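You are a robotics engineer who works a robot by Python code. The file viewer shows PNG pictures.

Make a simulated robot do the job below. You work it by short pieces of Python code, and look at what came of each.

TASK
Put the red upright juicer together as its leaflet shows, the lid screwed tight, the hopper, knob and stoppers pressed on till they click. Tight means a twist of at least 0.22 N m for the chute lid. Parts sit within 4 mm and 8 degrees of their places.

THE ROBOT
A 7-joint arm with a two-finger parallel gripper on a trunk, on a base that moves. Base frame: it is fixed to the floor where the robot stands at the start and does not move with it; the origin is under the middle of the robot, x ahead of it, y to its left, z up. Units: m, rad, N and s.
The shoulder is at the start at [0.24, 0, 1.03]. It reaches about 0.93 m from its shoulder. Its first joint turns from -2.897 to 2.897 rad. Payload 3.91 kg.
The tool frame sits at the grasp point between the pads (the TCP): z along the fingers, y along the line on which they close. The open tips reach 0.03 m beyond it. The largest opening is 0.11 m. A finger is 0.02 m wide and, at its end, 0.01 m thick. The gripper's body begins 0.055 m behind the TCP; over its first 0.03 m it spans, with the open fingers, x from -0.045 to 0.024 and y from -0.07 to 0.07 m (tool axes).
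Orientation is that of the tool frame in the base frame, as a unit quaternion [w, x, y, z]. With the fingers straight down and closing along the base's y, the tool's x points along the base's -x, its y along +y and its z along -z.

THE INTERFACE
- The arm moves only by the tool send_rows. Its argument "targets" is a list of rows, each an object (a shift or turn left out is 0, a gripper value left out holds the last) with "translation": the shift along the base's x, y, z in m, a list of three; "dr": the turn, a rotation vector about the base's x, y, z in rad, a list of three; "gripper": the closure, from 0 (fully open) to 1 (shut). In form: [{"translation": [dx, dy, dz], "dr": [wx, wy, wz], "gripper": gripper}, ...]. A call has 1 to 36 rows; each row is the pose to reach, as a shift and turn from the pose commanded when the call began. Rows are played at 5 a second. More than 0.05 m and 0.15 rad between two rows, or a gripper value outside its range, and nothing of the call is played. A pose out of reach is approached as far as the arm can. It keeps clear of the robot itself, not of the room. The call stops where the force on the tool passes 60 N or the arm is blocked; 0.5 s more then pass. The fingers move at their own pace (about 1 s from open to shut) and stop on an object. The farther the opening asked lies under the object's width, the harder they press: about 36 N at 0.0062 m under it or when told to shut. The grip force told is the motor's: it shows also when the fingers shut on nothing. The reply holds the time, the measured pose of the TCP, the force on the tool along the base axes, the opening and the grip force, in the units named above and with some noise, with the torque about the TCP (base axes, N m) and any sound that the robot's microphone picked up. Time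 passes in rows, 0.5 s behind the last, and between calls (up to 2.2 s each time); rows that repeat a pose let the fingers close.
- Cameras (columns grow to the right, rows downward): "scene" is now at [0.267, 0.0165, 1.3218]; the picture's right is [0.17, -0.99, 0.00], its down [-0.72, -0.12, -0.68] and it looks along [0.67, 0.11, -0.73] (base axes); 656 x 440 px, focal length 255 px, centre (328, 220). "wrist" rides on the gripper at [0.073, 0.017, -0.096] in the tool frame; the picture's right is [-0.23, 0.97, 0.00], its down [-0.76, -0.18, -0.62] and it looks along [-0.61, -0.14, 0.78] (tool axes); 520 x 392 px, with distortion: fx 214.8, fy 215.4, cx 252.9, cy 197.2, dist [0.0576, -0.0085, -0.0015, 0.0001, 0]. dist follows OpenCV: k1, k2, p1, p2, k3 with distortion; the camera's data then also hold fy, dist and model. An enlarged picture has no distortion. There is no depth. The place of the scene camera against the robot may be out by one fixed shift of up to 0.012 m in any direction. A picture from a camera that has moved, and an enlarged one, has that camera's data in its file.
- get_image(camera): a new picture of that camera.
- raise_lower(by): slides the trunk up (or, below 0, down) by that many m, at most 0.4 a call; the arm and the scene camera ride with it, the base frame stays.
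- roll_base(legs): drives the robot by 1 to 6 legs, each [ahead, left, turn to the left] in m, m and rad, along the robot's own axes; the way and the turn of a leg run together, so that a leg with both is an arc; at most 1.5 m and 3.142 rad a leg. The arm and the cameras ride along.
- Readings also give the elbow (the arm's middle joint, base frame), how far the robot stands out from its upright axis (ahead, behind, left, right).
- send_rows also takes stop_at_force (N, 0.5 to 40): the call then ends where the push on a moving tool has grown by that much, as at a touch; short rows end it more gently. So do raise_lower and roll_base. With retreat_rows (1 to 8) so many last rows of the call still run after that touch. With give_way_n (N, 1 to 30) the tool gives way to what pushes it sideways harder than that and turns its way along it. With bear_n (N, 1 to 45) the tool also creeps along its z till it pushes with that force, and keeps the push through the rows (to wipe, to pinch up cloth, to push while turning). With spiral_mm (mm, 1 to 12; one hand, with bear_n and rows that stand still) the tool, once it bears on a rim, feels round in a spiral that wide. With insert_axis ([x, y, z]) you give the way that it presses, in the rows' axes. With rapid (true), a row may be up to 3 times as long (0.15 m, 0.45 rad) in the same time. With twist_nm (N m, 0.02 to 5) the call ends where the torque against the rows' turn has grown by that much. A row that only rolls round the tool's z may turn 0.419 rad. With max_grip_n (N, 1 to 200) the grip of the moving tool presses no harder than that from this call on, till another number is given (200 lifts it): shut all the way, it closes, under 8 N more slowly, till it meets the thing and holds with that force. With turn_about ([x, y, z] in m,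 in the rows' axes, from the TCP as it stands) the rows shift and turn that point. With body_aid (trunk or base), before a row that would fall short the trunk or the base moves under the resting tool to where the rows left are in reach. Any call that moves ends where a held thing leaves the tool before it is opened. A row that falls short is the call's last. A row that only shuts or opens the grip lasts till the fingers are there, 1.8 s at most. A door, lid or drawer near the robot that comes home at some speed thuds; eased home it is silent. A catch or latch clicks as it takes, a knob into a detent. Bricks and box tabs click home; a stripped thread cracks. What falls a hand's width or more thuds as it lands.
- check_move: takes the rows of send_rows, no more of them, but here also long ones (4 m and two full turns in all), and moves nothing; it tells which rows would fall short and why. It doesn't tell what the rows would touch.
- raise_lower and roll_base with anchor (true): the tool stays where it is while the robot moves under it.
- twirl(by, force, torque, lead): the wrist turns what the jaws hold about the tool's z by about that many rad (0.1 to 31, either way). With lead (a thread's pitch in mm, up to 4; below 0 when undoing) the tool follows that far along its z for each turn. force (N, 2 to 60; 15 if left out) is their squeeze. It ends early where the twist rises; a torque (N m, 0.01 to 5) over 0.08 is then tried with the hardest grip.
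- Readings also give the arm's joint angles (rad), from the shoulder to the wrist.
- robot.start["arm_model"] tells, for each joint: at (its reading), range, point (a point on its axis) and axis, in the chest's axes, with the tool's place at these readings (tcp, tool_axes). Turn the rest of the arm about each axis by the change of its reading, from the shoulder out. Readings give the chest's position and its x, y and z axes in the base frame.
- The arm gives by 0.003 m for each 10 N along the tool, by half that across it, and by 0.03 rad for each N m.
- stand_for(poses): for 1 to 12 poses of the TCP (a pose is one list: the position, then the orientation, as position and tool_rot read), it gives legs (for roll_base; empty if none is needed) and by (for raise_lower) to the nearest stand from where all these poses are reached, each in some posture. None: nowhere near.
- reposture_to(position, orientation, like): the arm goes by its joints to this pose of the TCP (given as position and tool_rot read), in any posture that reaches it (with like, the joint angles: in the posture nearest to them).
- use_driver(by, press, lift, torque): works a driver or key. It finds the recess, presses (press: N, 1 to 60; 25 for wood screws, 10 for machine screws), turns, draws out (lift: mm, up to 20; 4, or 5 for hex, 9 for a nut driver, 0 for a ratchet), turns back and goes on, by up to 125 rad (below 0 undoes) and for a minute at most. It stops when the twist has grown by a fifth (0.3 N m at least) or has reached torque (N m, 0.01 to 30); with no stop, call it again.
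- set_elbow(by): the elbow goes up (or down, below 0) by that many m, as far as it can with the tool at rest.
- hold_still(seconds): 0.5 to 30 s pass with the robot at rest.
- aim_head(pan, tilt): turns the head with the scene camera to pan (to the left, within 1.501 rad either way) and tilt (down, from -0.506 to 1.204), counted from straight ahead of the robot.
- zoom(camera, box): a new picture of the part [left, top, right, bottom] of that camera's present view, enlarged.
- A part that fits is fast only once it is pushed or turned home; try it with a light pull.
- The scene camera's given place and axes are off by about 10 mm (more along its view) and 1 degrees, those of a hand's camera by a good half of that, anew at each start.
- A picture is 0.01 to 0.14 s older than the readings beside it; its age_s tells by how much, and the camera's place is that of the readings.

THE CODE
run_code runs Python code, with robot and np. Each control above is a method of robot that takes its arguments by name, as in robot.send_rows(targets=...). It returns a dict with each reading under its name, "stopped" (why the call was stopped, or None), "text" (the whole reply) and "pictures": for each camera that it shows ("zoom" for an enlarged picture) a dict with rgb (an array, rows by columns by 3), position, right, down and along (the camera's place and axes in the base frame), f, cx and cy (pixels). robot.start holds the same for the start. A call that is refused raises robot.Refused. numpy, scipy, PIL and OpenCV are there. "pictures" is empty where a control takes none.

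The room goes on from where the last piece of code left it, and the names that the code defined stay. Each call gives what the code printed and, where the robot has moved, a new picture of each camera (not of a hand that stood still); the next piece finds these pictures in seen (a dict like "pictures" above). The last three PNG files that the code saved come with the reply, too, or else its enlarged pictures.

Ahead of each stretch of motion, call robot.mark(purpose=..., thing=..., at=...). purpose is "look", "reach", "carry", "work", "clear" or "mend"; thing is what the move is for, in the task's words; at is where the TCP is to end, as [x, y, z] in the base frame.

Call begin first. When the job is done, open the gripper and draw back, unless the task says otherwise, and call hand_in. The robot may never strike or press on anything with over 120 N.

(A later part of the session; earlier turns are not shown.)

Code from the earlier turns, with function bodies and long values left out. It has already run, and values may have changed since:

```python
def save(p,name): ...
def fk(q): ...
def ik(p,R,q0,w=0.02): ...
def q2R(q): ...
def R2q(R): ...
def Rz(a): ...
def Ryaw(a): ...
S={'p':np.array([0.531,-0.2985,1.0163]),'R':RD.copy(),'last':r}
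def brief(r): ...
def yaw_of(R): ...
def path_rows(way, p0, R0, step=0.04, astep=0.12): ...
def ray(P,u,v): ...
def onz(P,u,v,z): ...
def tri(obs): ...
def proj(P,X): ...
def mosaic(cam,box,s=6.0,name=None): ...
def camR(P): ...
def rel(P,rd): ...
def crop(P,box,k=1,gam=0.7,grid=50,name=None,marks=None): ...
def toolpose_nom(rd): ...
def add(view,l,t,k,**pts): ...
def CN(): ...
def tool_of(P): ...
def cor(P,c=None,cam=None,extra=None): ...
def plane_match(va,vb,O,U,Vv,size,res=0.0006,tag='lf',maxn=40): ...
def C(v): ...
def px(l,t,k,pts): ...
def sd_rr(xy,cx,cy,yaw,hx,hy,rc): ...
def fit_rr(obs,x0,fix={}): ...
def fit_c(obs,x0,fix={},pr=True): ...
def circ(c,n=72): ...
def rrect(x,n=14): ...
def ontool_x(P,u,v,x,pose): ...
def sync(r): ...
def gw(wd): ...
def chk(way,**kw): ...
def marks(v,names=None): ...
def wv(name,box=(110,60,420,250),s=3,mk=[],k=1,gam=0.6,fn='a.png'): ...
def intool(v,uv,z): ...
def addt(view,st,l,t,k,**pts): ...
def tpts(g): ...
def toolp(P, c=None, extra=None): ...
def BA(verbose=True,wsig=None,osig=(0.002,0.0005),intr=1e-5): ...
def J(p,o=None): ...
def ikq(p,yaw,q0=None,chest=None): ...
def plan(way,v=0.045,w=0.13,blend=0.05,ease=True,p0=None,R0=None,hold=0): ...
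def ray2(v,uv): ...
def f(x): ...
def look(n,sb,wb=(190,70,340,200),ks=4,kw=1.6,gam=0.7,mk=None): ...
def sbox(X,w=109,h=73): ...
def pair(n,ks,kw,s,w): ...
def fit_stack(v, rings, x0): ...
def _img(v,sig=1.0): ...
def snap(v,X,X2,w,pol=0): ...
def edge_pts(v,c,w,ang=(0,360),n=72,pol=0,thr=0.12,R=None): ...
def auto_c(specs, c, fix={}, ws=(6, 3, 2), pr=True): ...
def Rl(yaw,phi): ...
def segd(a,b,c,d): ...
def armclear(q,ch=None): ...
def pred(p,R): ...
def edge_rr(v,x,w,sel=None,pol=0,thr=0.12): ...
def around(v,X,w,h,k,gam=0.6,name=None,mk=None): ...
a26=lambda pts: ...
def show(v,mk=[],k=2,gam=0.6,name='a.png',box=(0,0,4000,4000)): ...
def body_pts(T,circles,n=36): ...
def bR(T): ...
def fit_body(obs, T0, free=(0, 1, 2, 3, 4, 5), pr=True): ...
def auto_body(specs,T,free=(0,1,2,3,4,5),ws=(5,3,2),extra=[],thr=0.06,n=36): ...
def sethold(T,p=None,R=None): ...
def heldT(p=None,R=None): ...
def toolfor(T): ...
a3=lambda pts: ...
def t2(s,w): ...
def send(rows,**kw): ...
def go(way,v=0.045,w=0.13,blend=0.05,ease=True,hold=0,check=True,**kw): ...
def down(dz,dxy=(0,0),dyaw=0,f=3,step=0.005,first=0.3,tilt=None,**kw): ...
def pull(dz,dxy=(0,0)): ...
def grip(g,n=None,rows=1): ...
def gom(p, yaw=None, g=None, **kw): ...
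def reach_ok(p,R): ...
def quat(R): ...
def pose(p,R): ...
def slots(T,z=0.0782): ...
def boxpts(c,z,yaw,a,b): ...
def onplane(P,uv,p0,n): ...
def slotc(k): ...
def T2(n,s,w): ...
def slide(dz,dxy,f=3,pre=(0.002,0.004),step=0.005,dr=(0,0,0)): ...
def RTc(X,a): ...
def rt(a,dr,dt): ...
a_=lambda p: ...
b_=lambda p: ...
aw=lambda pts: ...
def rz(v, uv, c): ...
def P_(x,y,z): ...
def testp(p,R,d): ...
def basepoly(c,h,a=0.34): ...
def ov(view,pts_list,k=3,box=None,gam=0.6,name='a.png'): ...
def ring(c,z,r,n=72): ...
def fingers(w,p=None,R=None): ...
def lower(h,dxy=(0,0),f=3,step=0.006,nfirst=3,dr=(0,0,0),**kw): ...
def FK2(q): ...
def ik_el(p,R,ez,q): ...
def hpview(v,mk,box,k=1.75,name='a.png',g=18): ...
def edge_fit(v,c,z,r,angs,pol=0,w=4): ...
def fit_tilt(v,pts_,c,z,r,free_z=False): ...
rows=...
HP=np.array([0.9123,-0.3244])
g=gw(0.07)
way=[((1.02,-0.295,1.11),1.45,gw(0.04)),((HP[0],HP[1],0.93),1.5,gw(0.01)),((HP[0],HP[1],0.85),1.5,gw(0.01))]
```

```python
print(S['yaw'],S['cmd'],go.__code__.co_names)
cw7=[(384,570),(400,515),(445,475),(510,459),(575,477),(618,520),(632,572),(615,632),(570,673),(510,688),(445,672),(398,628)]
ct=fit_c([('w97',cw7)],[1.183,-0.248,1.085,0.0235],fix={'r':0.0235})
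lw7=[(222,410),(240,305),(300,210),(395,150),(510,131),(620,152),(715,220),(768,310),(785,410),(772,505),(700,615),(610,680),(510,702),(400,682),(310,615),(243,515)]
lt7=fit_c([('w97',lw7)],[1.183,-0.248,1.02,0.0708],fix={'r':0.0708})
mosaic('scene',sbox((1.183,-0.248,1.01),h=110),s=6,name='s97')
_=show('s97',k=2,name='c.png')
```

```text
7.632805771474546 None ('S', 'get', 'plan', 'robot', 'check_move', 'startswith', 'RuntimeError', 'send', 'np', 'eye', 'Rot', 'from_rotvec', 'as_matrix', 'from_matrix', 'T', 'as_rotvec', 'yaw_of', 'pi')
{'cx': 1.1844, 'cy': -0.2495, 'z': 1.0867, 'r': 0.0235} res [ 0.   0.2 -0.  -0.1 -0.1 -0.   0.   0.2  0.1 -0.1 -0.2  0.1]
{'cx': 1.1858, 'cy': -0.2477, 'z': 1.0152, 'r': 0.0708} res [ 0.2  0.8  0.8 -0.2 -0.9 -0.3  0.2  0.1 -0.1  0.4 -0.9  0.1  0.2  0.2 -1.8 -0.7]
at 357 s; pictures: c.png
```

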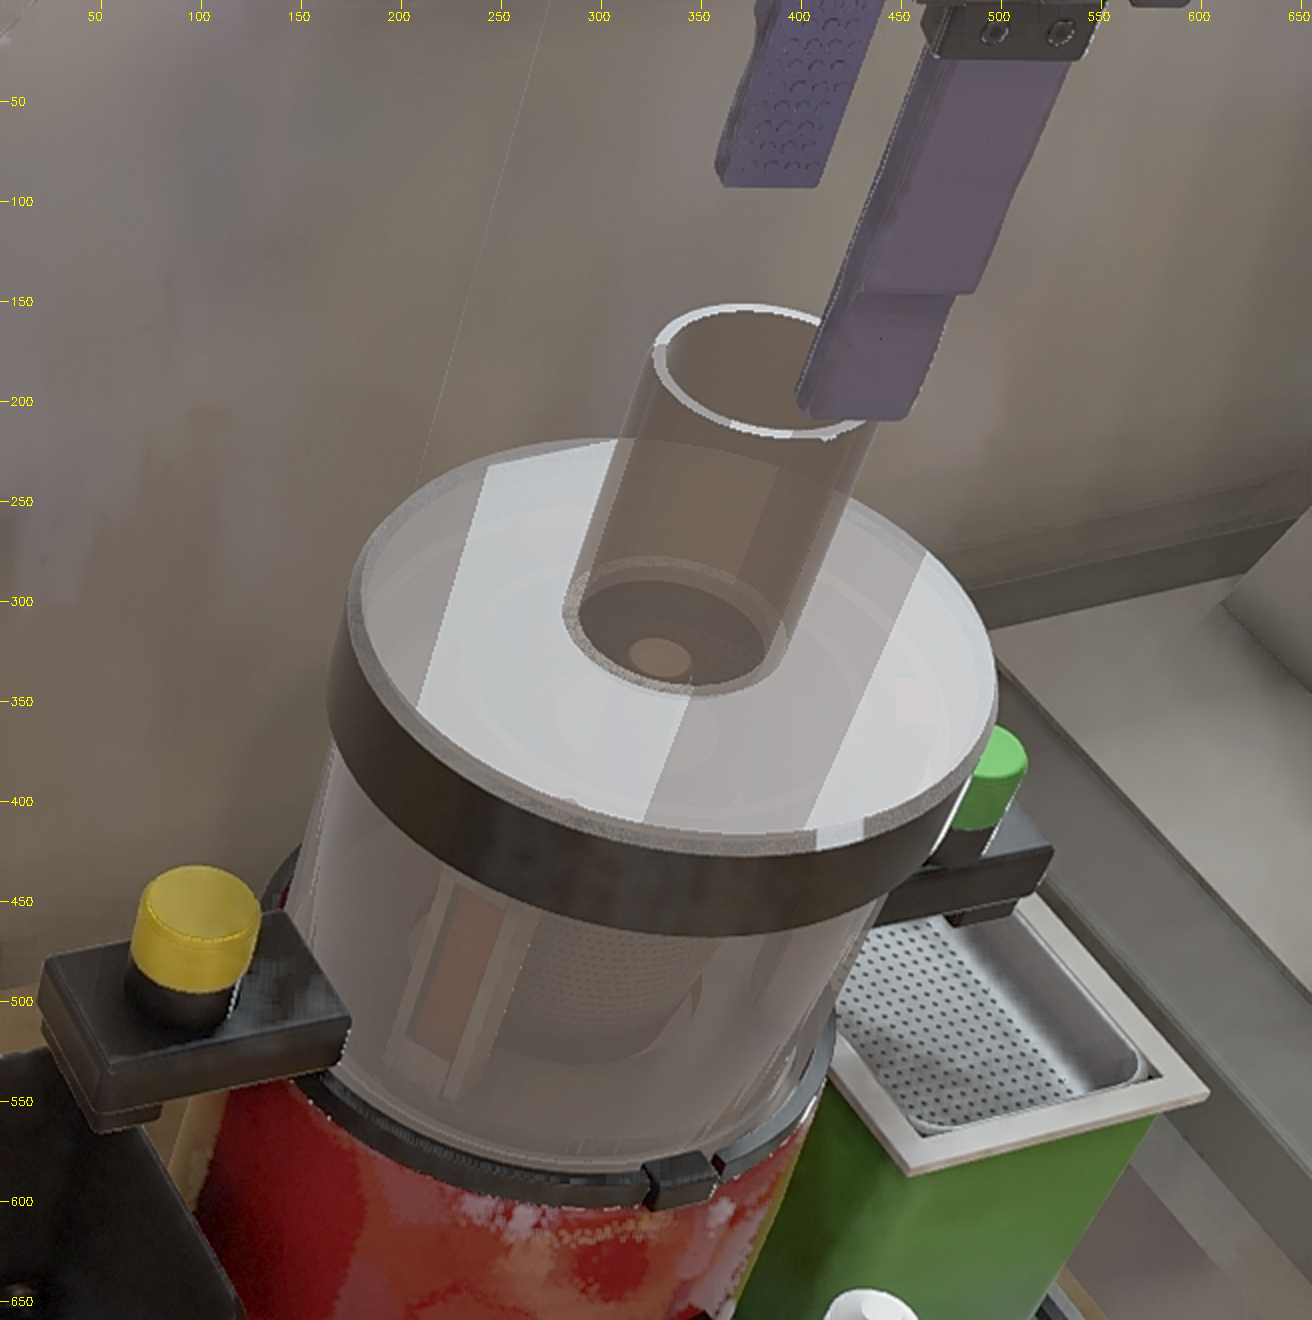

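```python
S['yaw']=1.35; S['cmd']=None
cs7=px(0,0,2,[(652,352),(668,322),(705,307),(745,303),(790,309),(820,318),(662,385),(695,415),(740,433),(795,439),(835,436)])
ct=fit_c([('w97',cw7),('s97',cs7)],[1.183,-0.248,1.085,0.0235])
robot.mark(purpose='reach',thing='hopper',at=[HP[0],HP[1],0.803])
way=[((1.02,-0.295,1.11),1.45,gw(0.04)),((HP[0],HP[1],0.93),1.5,gw(0.01)),((HP[0],HP[1],0.85),1.5,gw(0.01))]
chk(way,v=0.045,blend=[0.08,0.05])
r=go(way,v=0.045,blend=[0.08,0.05])
print(armclear(S['last']['joint angles']))
wv('w98',box=(130,20,390,220),s=4,fn='b.png')
mosaic('scene',sbox((HP[0],HP[1],0.80),h=73),s=6,name='s98')
_=show('s98',k=2,name='c.png')
```

```text
{'cx': 1.1848, 'cy': -0.248, 'z': 1.0821, 'r': 0.024} res [ 0.5  0.4 -0.2 -0.5 -0.6 -0.3 -0.1  0.4  0.7  0.8  0.7  0.8 -2.6 -2.  -1.6 -0.8 -0.1  0.6 -2.  -0.6  0.2  0.5  1.5]
12 rows: every row is in reach
t 359.5 TCP [ 0.9119 -0.323   0.8487] yaw 1.505 z [0.002  0.0057] F [-0.1, 0.8, 1.0] T [0.02, 0.01, 0.0] w 0.0096 ff 0.0 stop: None
  q [0.632, 1.55, 1.848, 1.641, 1.611, 1.302, -0.288] elb [0.9988, 0.0121, 1.1525] chest [0.5692, 0.1084, 1.1699]
  >> joints allow a turn about the tool's z of: [3.316, -2.967]
  meas-cmd mm [-0.4  1.4 -1.3] [ 0.0057 -0.002   0.0046]
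{'elbow': array([1.   , 0.012, 1.153]), 'upper': np.float64(0.142), 'fore': np.float64(0.183), 'elb': np.float64(0.165), 'wrist': np.float64(0.365)}
at 359 s; pictures: scene, wrist, b.png, c.png
```

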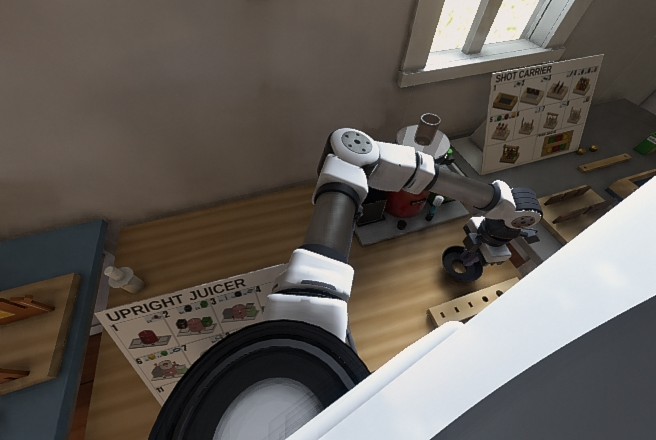

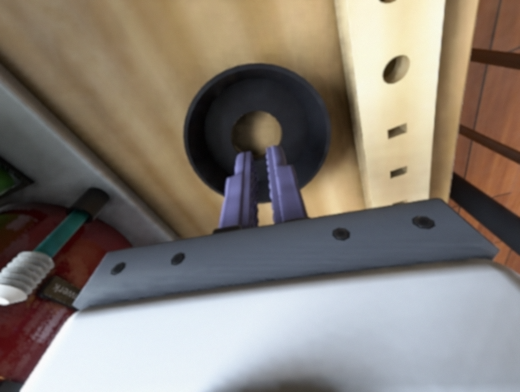

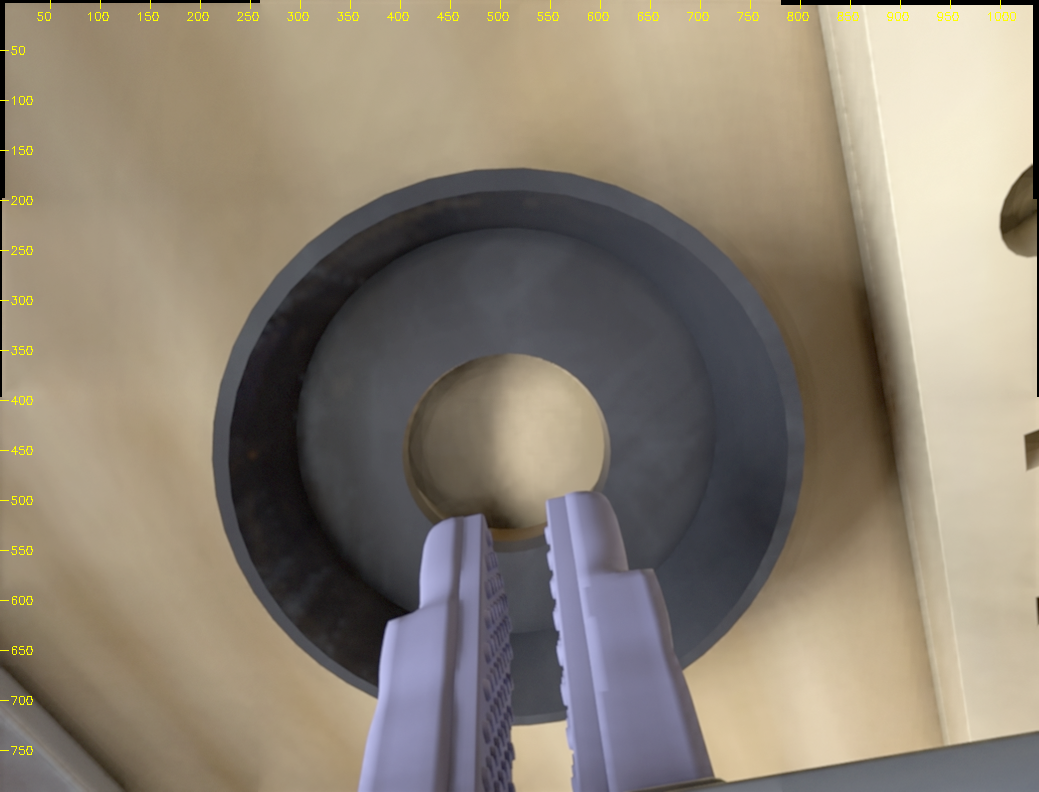

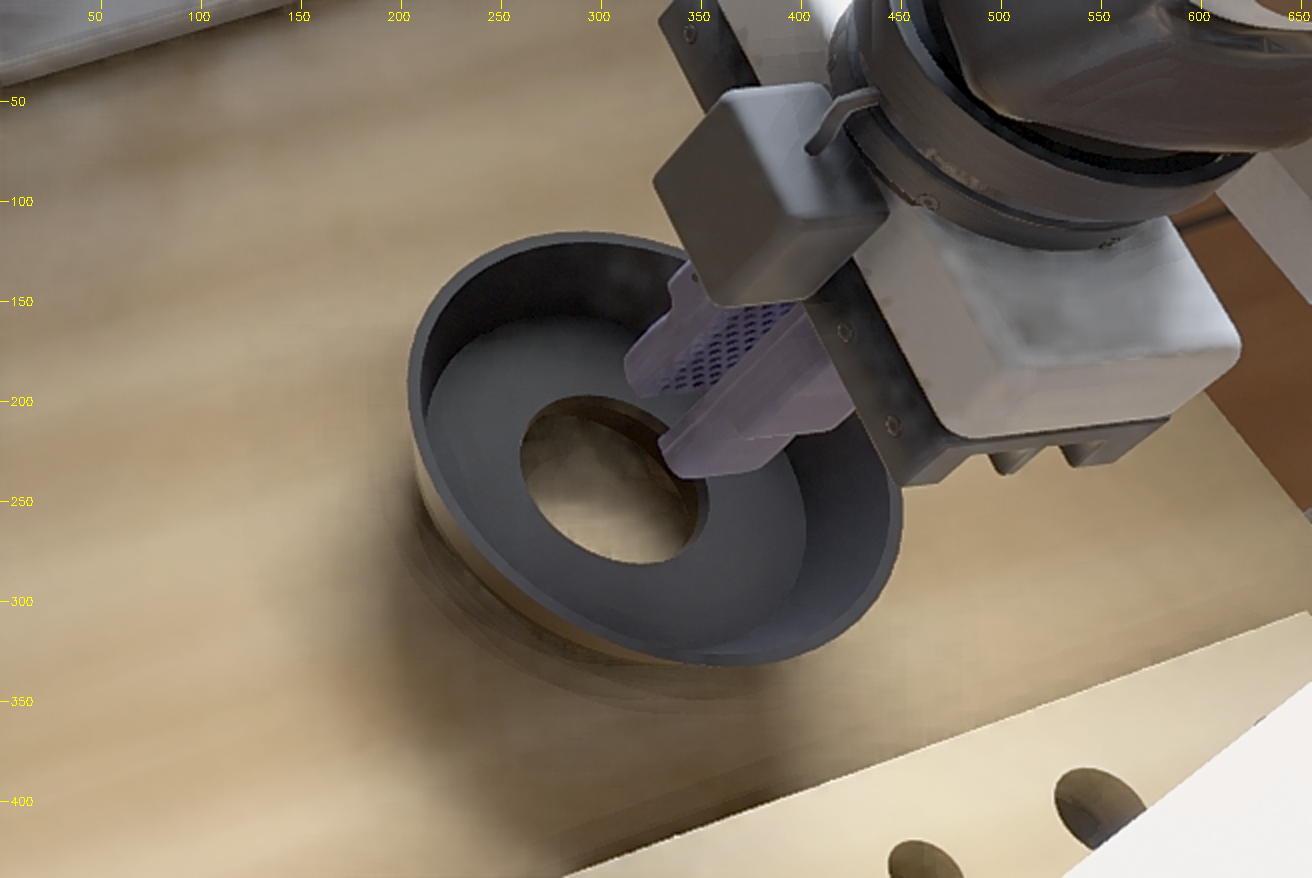

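```python
hw=[(403,450),(415,403),(455,366),(508,353),(560,365),(597,400),(610,450),(603,485),(412,495),(520,551)]
hs=px(0,0,2,[(520,455),(535,415),(585,394),(640,407),(709,495),(695,540),(645,564),(585,550),(540,510)])
a=fit_c([('w98',hw),('s98',hs)],[HP[0],HP[1],0.7787,0.0218])
a=fit_c([('w98',hw)],[HP[0],HP[1],0.7787,0.0218],fix={'z':0.7787})
ow=[(212,455),(228,355),(290,255),(395,190),(520,167),(630,190),(725,250),(785,345),(805,450),(788,550),(730,645),(235,560),(300,650)]
os_=px(0,0,2,[(407,385),(425,310),(490,252),(580,231),(670,247),(902,510),(885,590),(820,650),(735,666),(640,648),(540,590),(450,490)])
a=fit_c([('w98',ow),('s98',os_)],[HP[0],HP[1],0.7997,0.0553])
a=fit_c([('w98',ow)],[HP[0],HP[1],0.7997,0.0553],fix={'z':0.7997})
wv('w98b',box=(225,100,290,170),s=6,fn='a.png',k=2.5,gam=0.5)
_=show('s98',k=6,name='b.png',box=(240,150,400,300),gam=0.45)
```

```text
{'cx': 0.9139, 'cy': -0.3244, 'z': 0.7777, 'r': 0.0217} res [ 0.5  0.5 -0.1 -0.6 -0.5 -0.5 -0.6 -0.5  0.9  0.7 -0.8 -1.1 -0.7 -0.2  1.1  1.2  1.6  1.3  0.1]
{'cx': 0.9145, 'cy': -0.3244, 'z': 0.7787, 'r': 0.0217} res [-0.1  0.2 -0.1 -0.2  0.1  0.2 -0.1 -0.2  0.   0.1]
{'cx': 0.9138, 'cy': -0.3244, 'z': 0.8007, 'r': 0.0552} res [ 0.3  0.5  0.6 -0.1 -0.3 -0.5 -0.4 -1.1 -1.1 -0.2  1.5  0.5  0.5  0.5 -0.1 -1.3 -1.5 -2.3  0.1  1.5  2.4  2.1  1.2 -0.9 -1.8]
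{'cx': 0.9144, 'cy': -0.3237, 'z': 0.7997, 'r': 0.0557} res [-0.2  0.2  0.5  0.   0.  -0.1  0.1 -0.6 -0.6  0.2  1.6 -0.2 -0.2]
at 359 s; pictures: a.png, b.png
```

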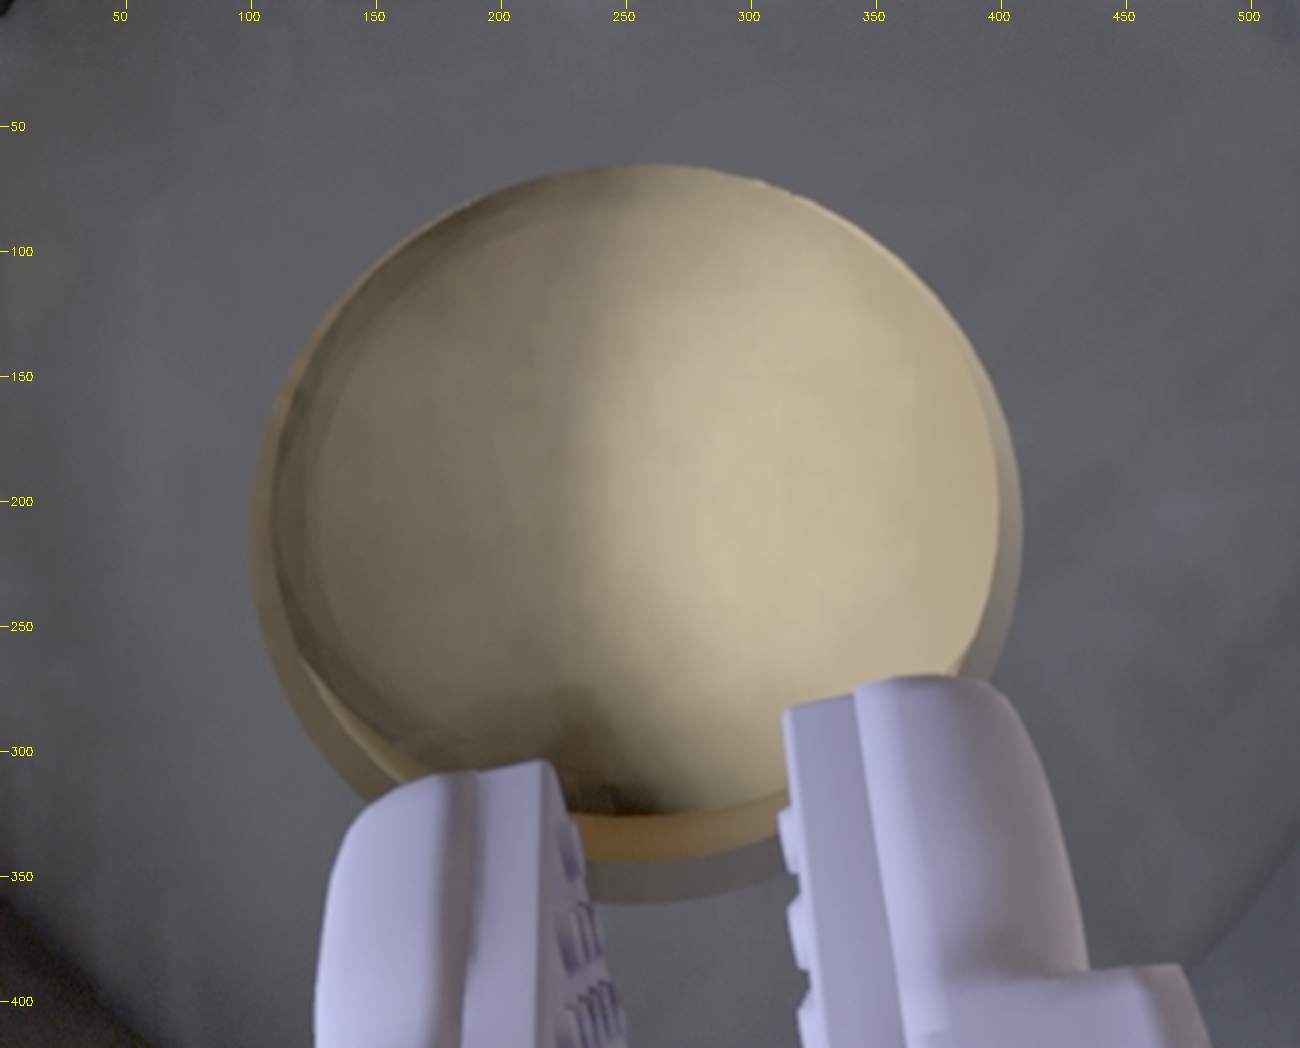

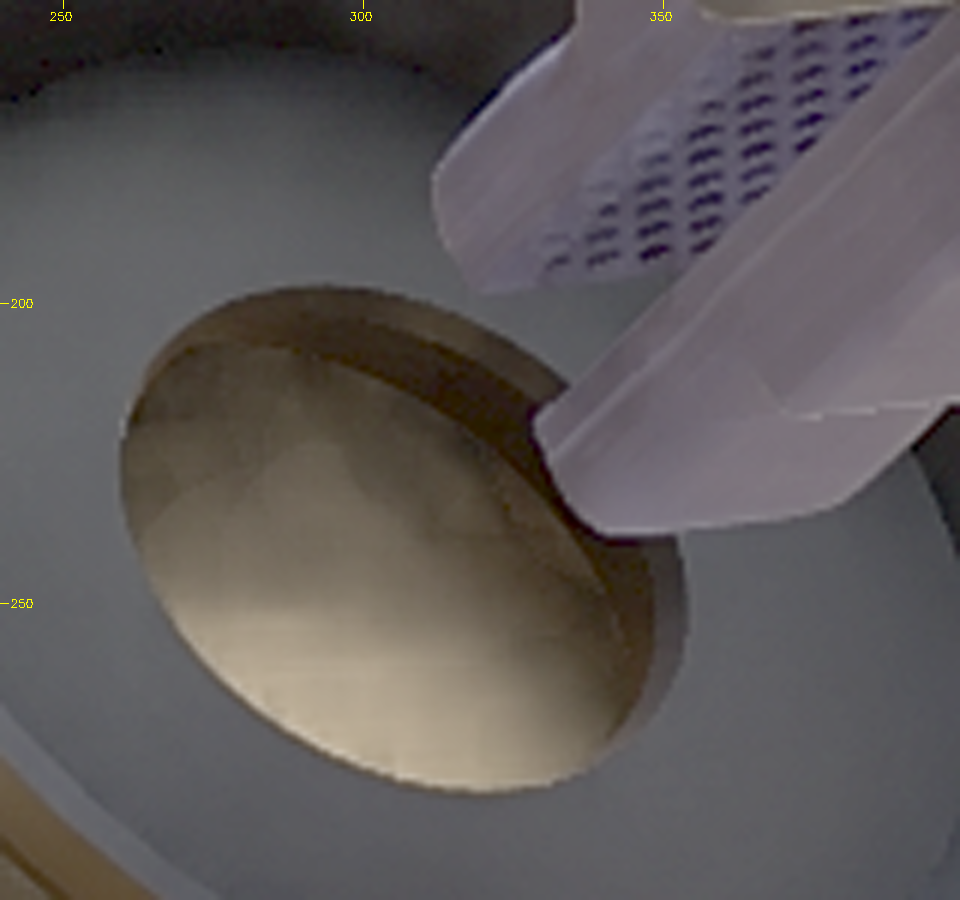

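```python
P=C('w98b'); c_=np.array([0.9145,-0.3244])
def cyl_hit(P,uv,c,r):
    a=np.array(onz(P,uv[0],uv[1],0.9)); b=np.array(onz(P,uv[0],uv[1],0.7)); d=b-a
    A=d[0]**2+d[1]**2; B=2*((a[:2]-c)@d[:2]); Cc=((a[:2]-c)**2).sum()-r*r
    t=(-B+np.sqrt(B*B-4*A*Cc))/(2*A); return a+t*d
X=onz(P,640/2.5,904/2.5,0.7787); r0=np.linalg.norm(X[:2]-c_); print(r0)
print(cyl_hit(P,(640/2.5,862/2.5),c_,r0))
X=onz(P,640/2.5,815/2.5,0.759); print('collar r',np.linalg.norm(X[:2]-c_))
print(S['p'],pred(np.array([0.9145,-0.3244,0.803]),Ryaw(1.5)))
```

```text
0.0219304753663895
[ 0.9204 -0.3033  0.7734]
collar r 0.026142117935931727
[ 0.9119 -0.323   0.8487] (array([ 0.65,  1.48,  1.9 ,  1.59,  1.67,  1.24, -0.27]), {'elbow': array([0.996, 0.007, 1.127]), 'upper': np.float64(0.125), 'fore': np.float64(0.165), 'elb': np.float64(0.144), 'wrist': np.float64(0.366)})
at 359 s; pictures: none, as the robot has not moved
```

```python
r=gom((0.9145,-0.3244,0.8035),1.5,gw(0.012),v=0.02)
wv('w99',box=(200,110,330,220),s=6,fn='a.png',k=1.5,gam=0.5)
mosaic('scene',sbox((HP[0],HP[1],0.79),h=73),s=6,name='s99')
_=show('s99',k=4,name='b.png',box=(200,100,460,340),gam=0.45)
```

```text
t 360.7 TCP [ 0.9147 -0.3233  0.8031] yaw 1.505 z [0.0007 0.0069] F [-0.5, 0.3, -0.3] T [-0.01, 0.01, 0.03] w 0.0126 ff 0.0 stop: None
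  q [0.654, 1.484, 1.902, 1.578, 1.663, 1.246, -0.269] elb [0.9925, 0.0064, 1.1291] chest [0.5691, 0.1085, 1.1699]
  >> joints allow a turn about the tool's z of: [3.142, -2.793]
  meas-cmd mm [-0.2  2.5 -1.7] [ 0.0069 -0.0008  0.0051]
at 361 s; pictures: scene, wrist, a.png, b.png
```

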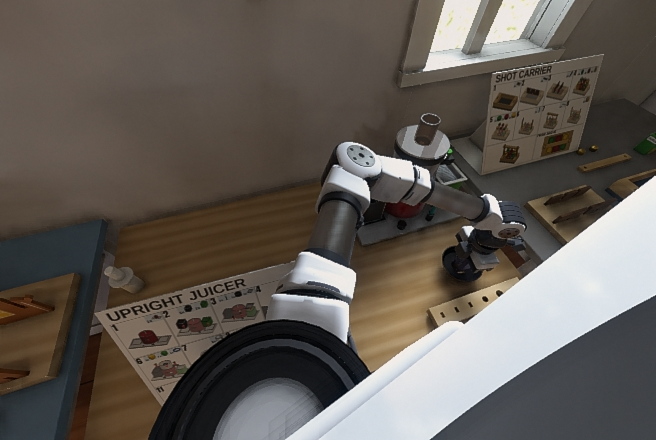

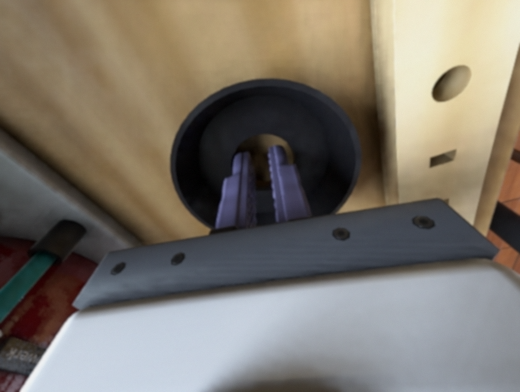

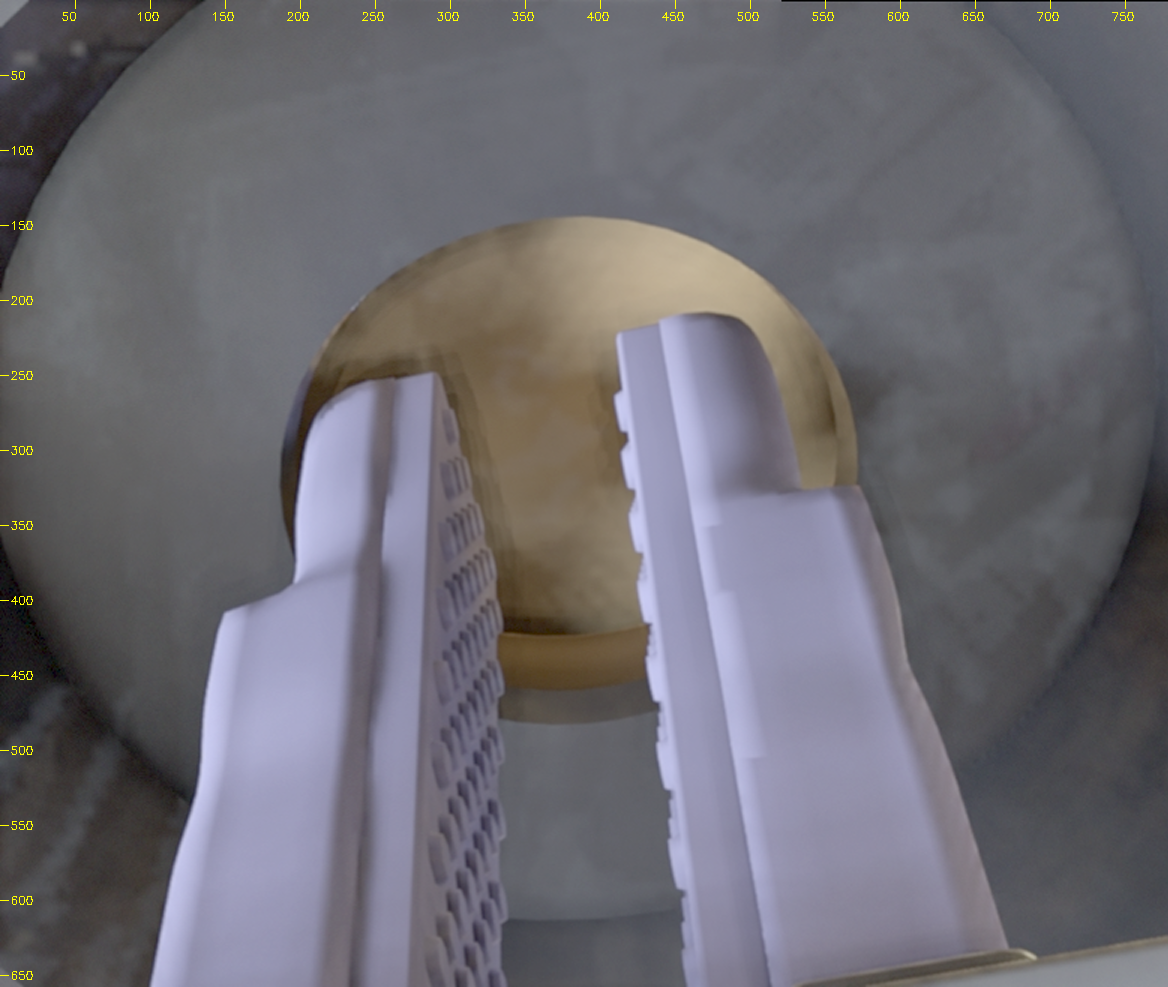

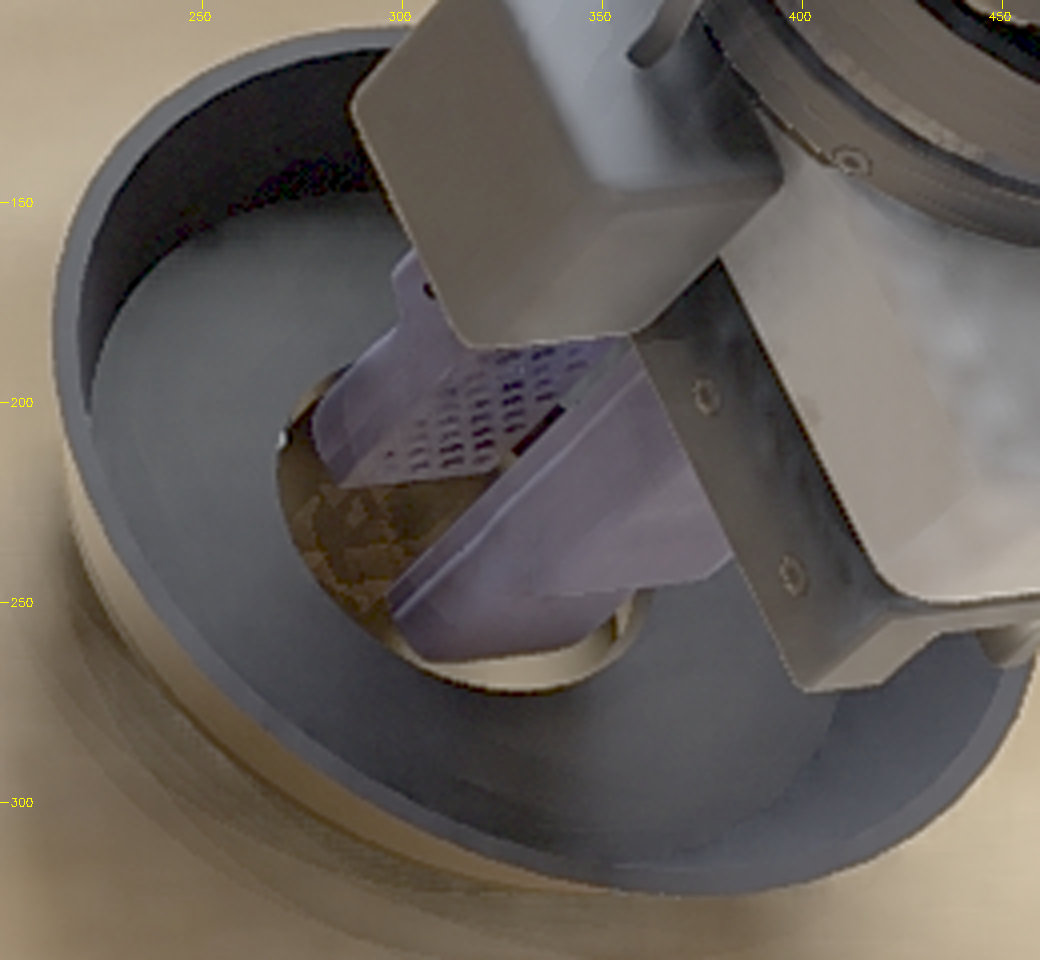

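```python
h9=px(0,0,1.5,[(280,485),(300,385),(360,300),(450,243),(585,216),(690,238),(780,297),(840,380),(858,460),(520,721),(580,724),(640,716)])
for fx in ({'r':0.0217},{'z':0.7787}):
    a=fit_c([('w99',h9)],[0.9145,-0.3244,0.7787,0.0217],fix=fx); print(np.round(S['R'].T@(np.array(a[:3])-S['p']),4))
# finger tip corners as seen: depth along tool z from known half-opening and half-width
for uv,sy in (((435/1.5,373/1.5),-1),((617/1.5,335/1.5),1)):
    print([np.round(intool('w99',uv,z),4) for z in (0.029,0.031,0.033)])
ov('s99',[(fingers(0.0126),(0,255,0)),(ring((0.9145,-0.3244),0.7787,0.0217),(255,0,255))],k=6,box=(250,170,390,290),gam=0.45)
```

```text
{'cx': 0.9136, 'cy': -0.3233, 'z': 0.7785, 'r': 0.0217} res [-0.  -0.   0.  -0.   0.1  0.  -0.2 -0.   0.1 -0.1 -0.   0.1]
[0.0002 0.001  0.0246]
{'cx': 0.9136, 'cy': -0.3234, 'z': 0.7787, 'r': 0.0217} res [-0.  -0.   0.  -0.   0.1  0.  -0.2 -0.   0.1 -0.1 -0.   0.1]
[0.0003 0.0011 0.0244]
[array([ 0.0101, -0.0069,  0.029 ]), array([ 0.0091, -0.0071,  0.031 ]), array([ 0.0082, -0.0074,  0.033 ])]
[array([0.0099, 0.007 , 0.029 ]), array([0.009 , 0.0069, 0.031 ]), array([0.0081, 0.0068, 0.033 ])]
at 361 s; pictures: a.png
```

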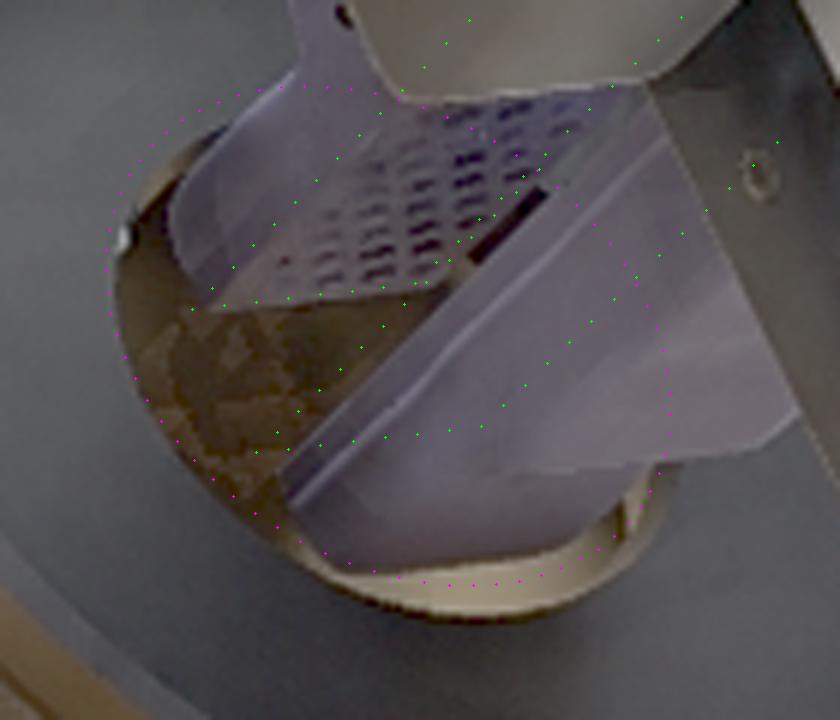

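```python
g=gw(0.032)
r=send([{'translation':[-0.001,0,0],'gripper':g}]*4,max_grip_n=35)
w_=r['width']
wv('w100',box=(200,110,330,220),s=6,fn='a.png',k=1.5,gam=0.5)
```

```text
t 361.6 TCP [ 0.913  -0.3249  0.802 ] yaw 1.504 z [0.0018 0.0051] F [0.6, -0.2, 0.1] T [0.0, 0.01, 0.0] w 0.0226 ff 0.0 stop: None
  q [0.654, 1.485, 1.904, 1.581, 1.665, 1.246, -0.272] elb [0.9925, 0.0064, 1.1291] chest [0.5692, 0.1084, 1.1699]
  >> mean force: [0.07, -0.18, -0.49]
  >> joints allow a turn about the tool's z of: [3.142, -2.793]
  meas-cmd mm [-0.9  0.9 -2.8] [ 0.0051 -0.0018  0.0043]
at 365 s; pictures: scene, wrist, a.png
```

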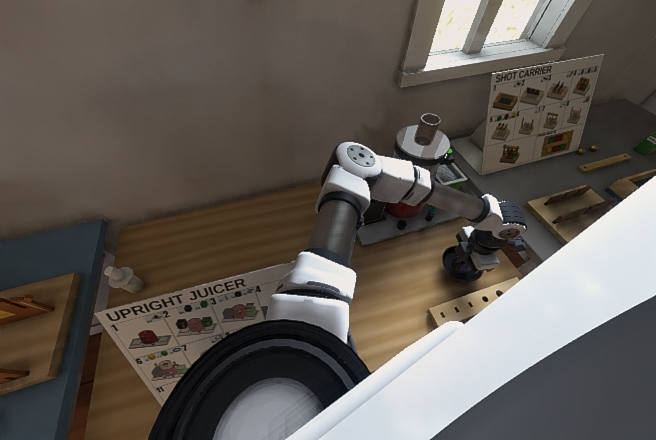

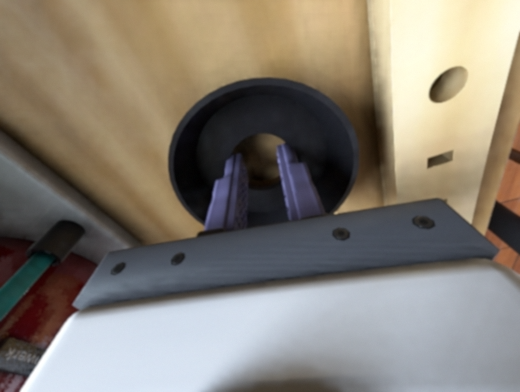

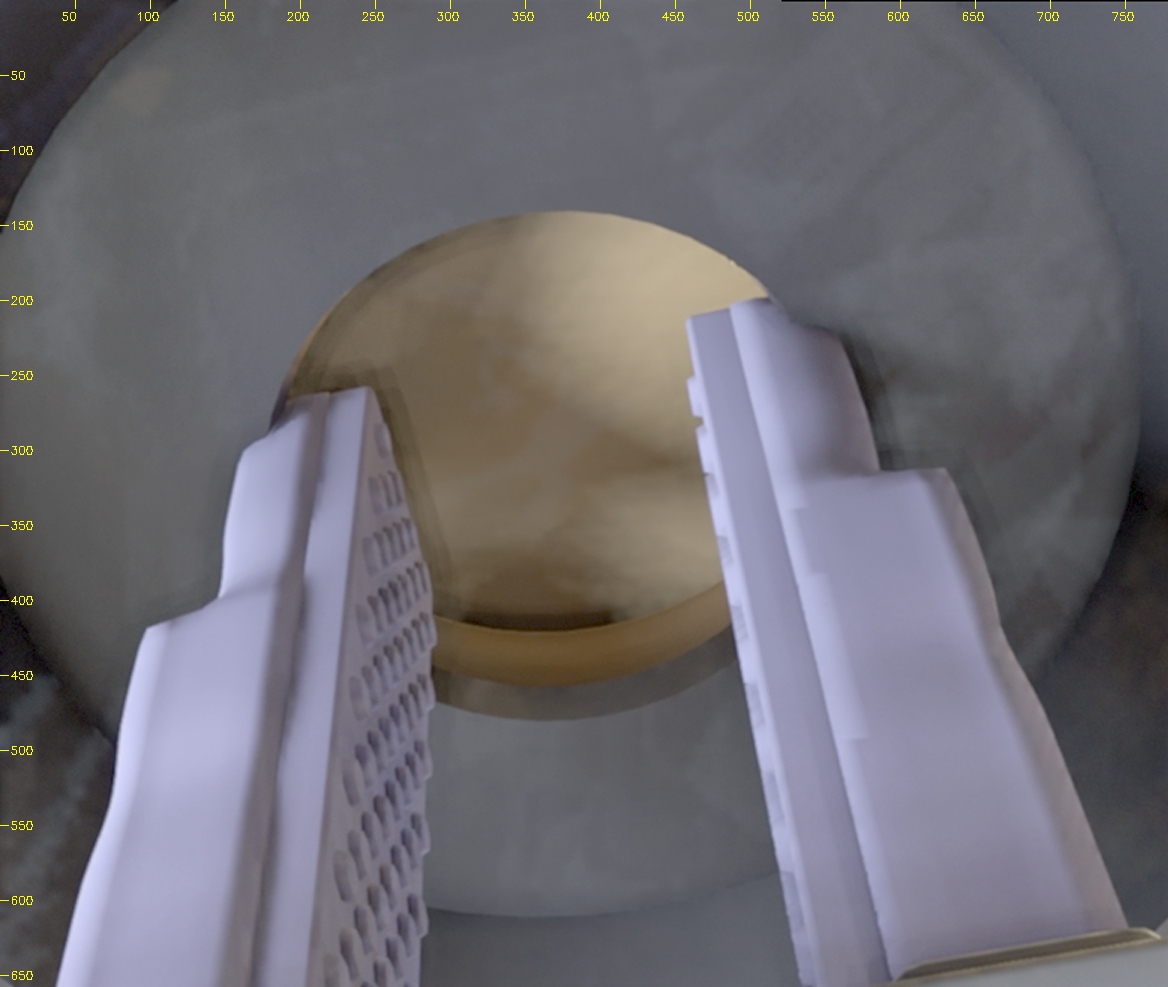

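```python
h10=px(0,0,1.5,[(272,425),(290,375),(350,292),(440,236),(570,211),(680,231),(765,293),(470,713),(550,720),(650,708),(725,678)])
a=fit_c([('w100',h10)],[0.9145,-0.3244,0.7787,0.0217],fix={'r':0.0217}); print(np.round(S['R'].T@(np.array(a[:3])-S['p']),4))
sethold([a[0],a[1],a[2]-0.0197,0,0,0])
robot.mark(purpose='carry',thing='hopper',at=[1.184,-0.248,1.115])
r=send([{'translation':[0,0,0.004]},{'translation':[0,0,0.014]},{'translation':[0.002,0,0.03]}])
wv('w101',box=(150,60,380,240),s=4,fn='a.png',k=1.3,gam=0.5)
mosaic('scene',sbox((HP[0],HP[1],0.82),h=73),s=6,name='s101')
_=show('s101',k=2,name='b.png')
```

```text
{'cx': 0.9127, 'cy': -0.3258, 'z': 0.778, 'r': 0.0217} res [ 0.  -0.   0.1  0.   0.   0.1 -0.5 -0.  -0.3  0.   0.4]
[0.001  0.0003 0.024 ]
held at [0.0011 0.0003 0.0437]
t 366.2 TCP [ 0.9152 -0.3261  0.8338] yaw 1.503 z [0.0011 0.0067] F [-0.2, 0.7, -0.4] T [-0.01, 0.02, 0.0] w 0.0234 ff 0.1 stop: None
  q [0.639, 1.529, 1.866, 1.614, 1.627, 1.283, -0.274] elb [0.9973, 0.0118, 1.1452] chest [0.5691, 0.1084, 1.1699]
  >> joints allow a turn about the tool's z of: [3.142, -2.793]
  meas-cmd mm [-0.6 -0.2 -1. ] [ 0.0067 -0.0011  0.0031]
at 374 s; pictures: scene, wrist, a.png, b.png
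```

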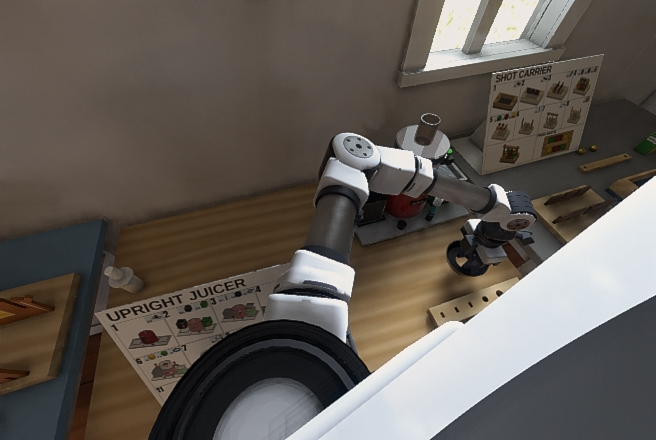

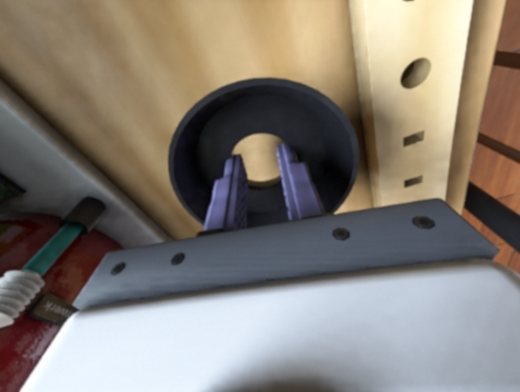

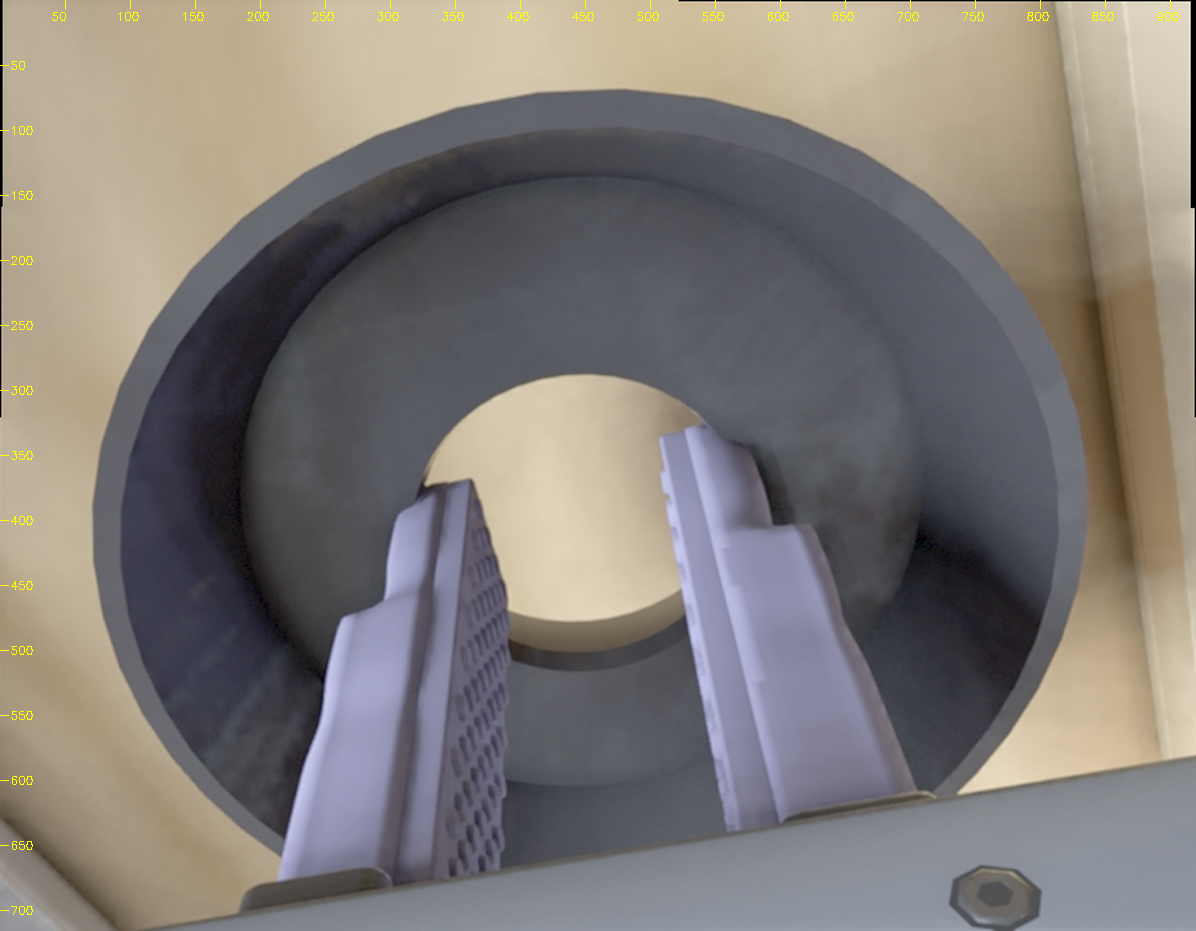

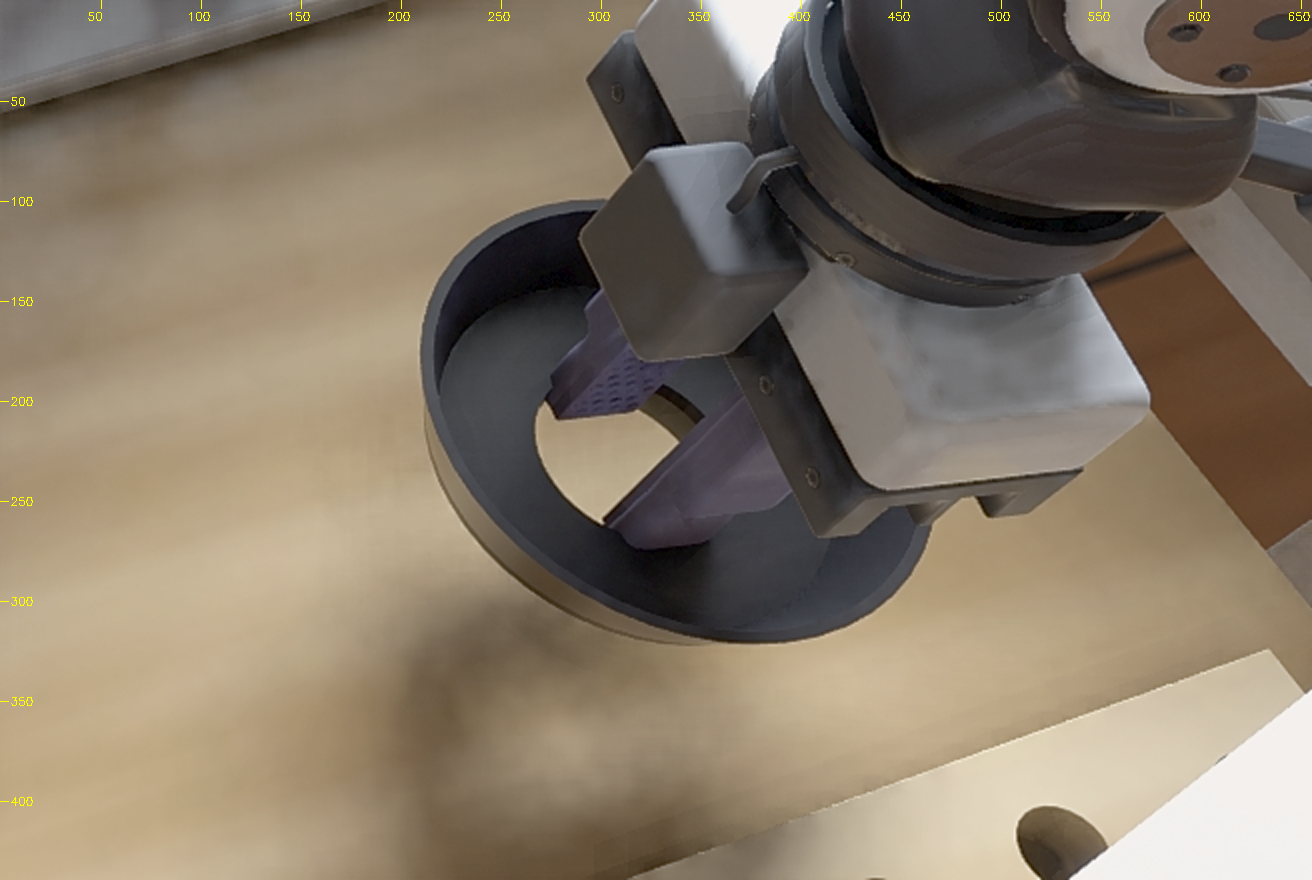

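```python
h11=px(0,0,1.3,[(422,482),(445,440),(500,396),(585,374),(660,390),(705,420),(520,665),(580,670),(640,658),(680,640)])
a=fit_c([('w101',h11)],[0.9145,-0.3244,0.81,0.0217],fix={'r':0.0217}); print(np.round(S['R'].T@(np.array(a[:3])-S['p']),4))
r=robot.get_image(camera='wrist')
wv('w101b',box=(200,110,330,220),s=6,fn='a.png',k=1.5,gam=0.5)
```

```text
{'cx': 0.9151, 'cy': -0.3266, 'z': 0.8086, 'r': 0.0217} res [-0.1 -0.  -0.1  0.1  0.1  0.   0.6 -0.1 -0.3  0. ]
[0.0007 0.0001 0.0252]
at 378 s; pictures: a.png
```

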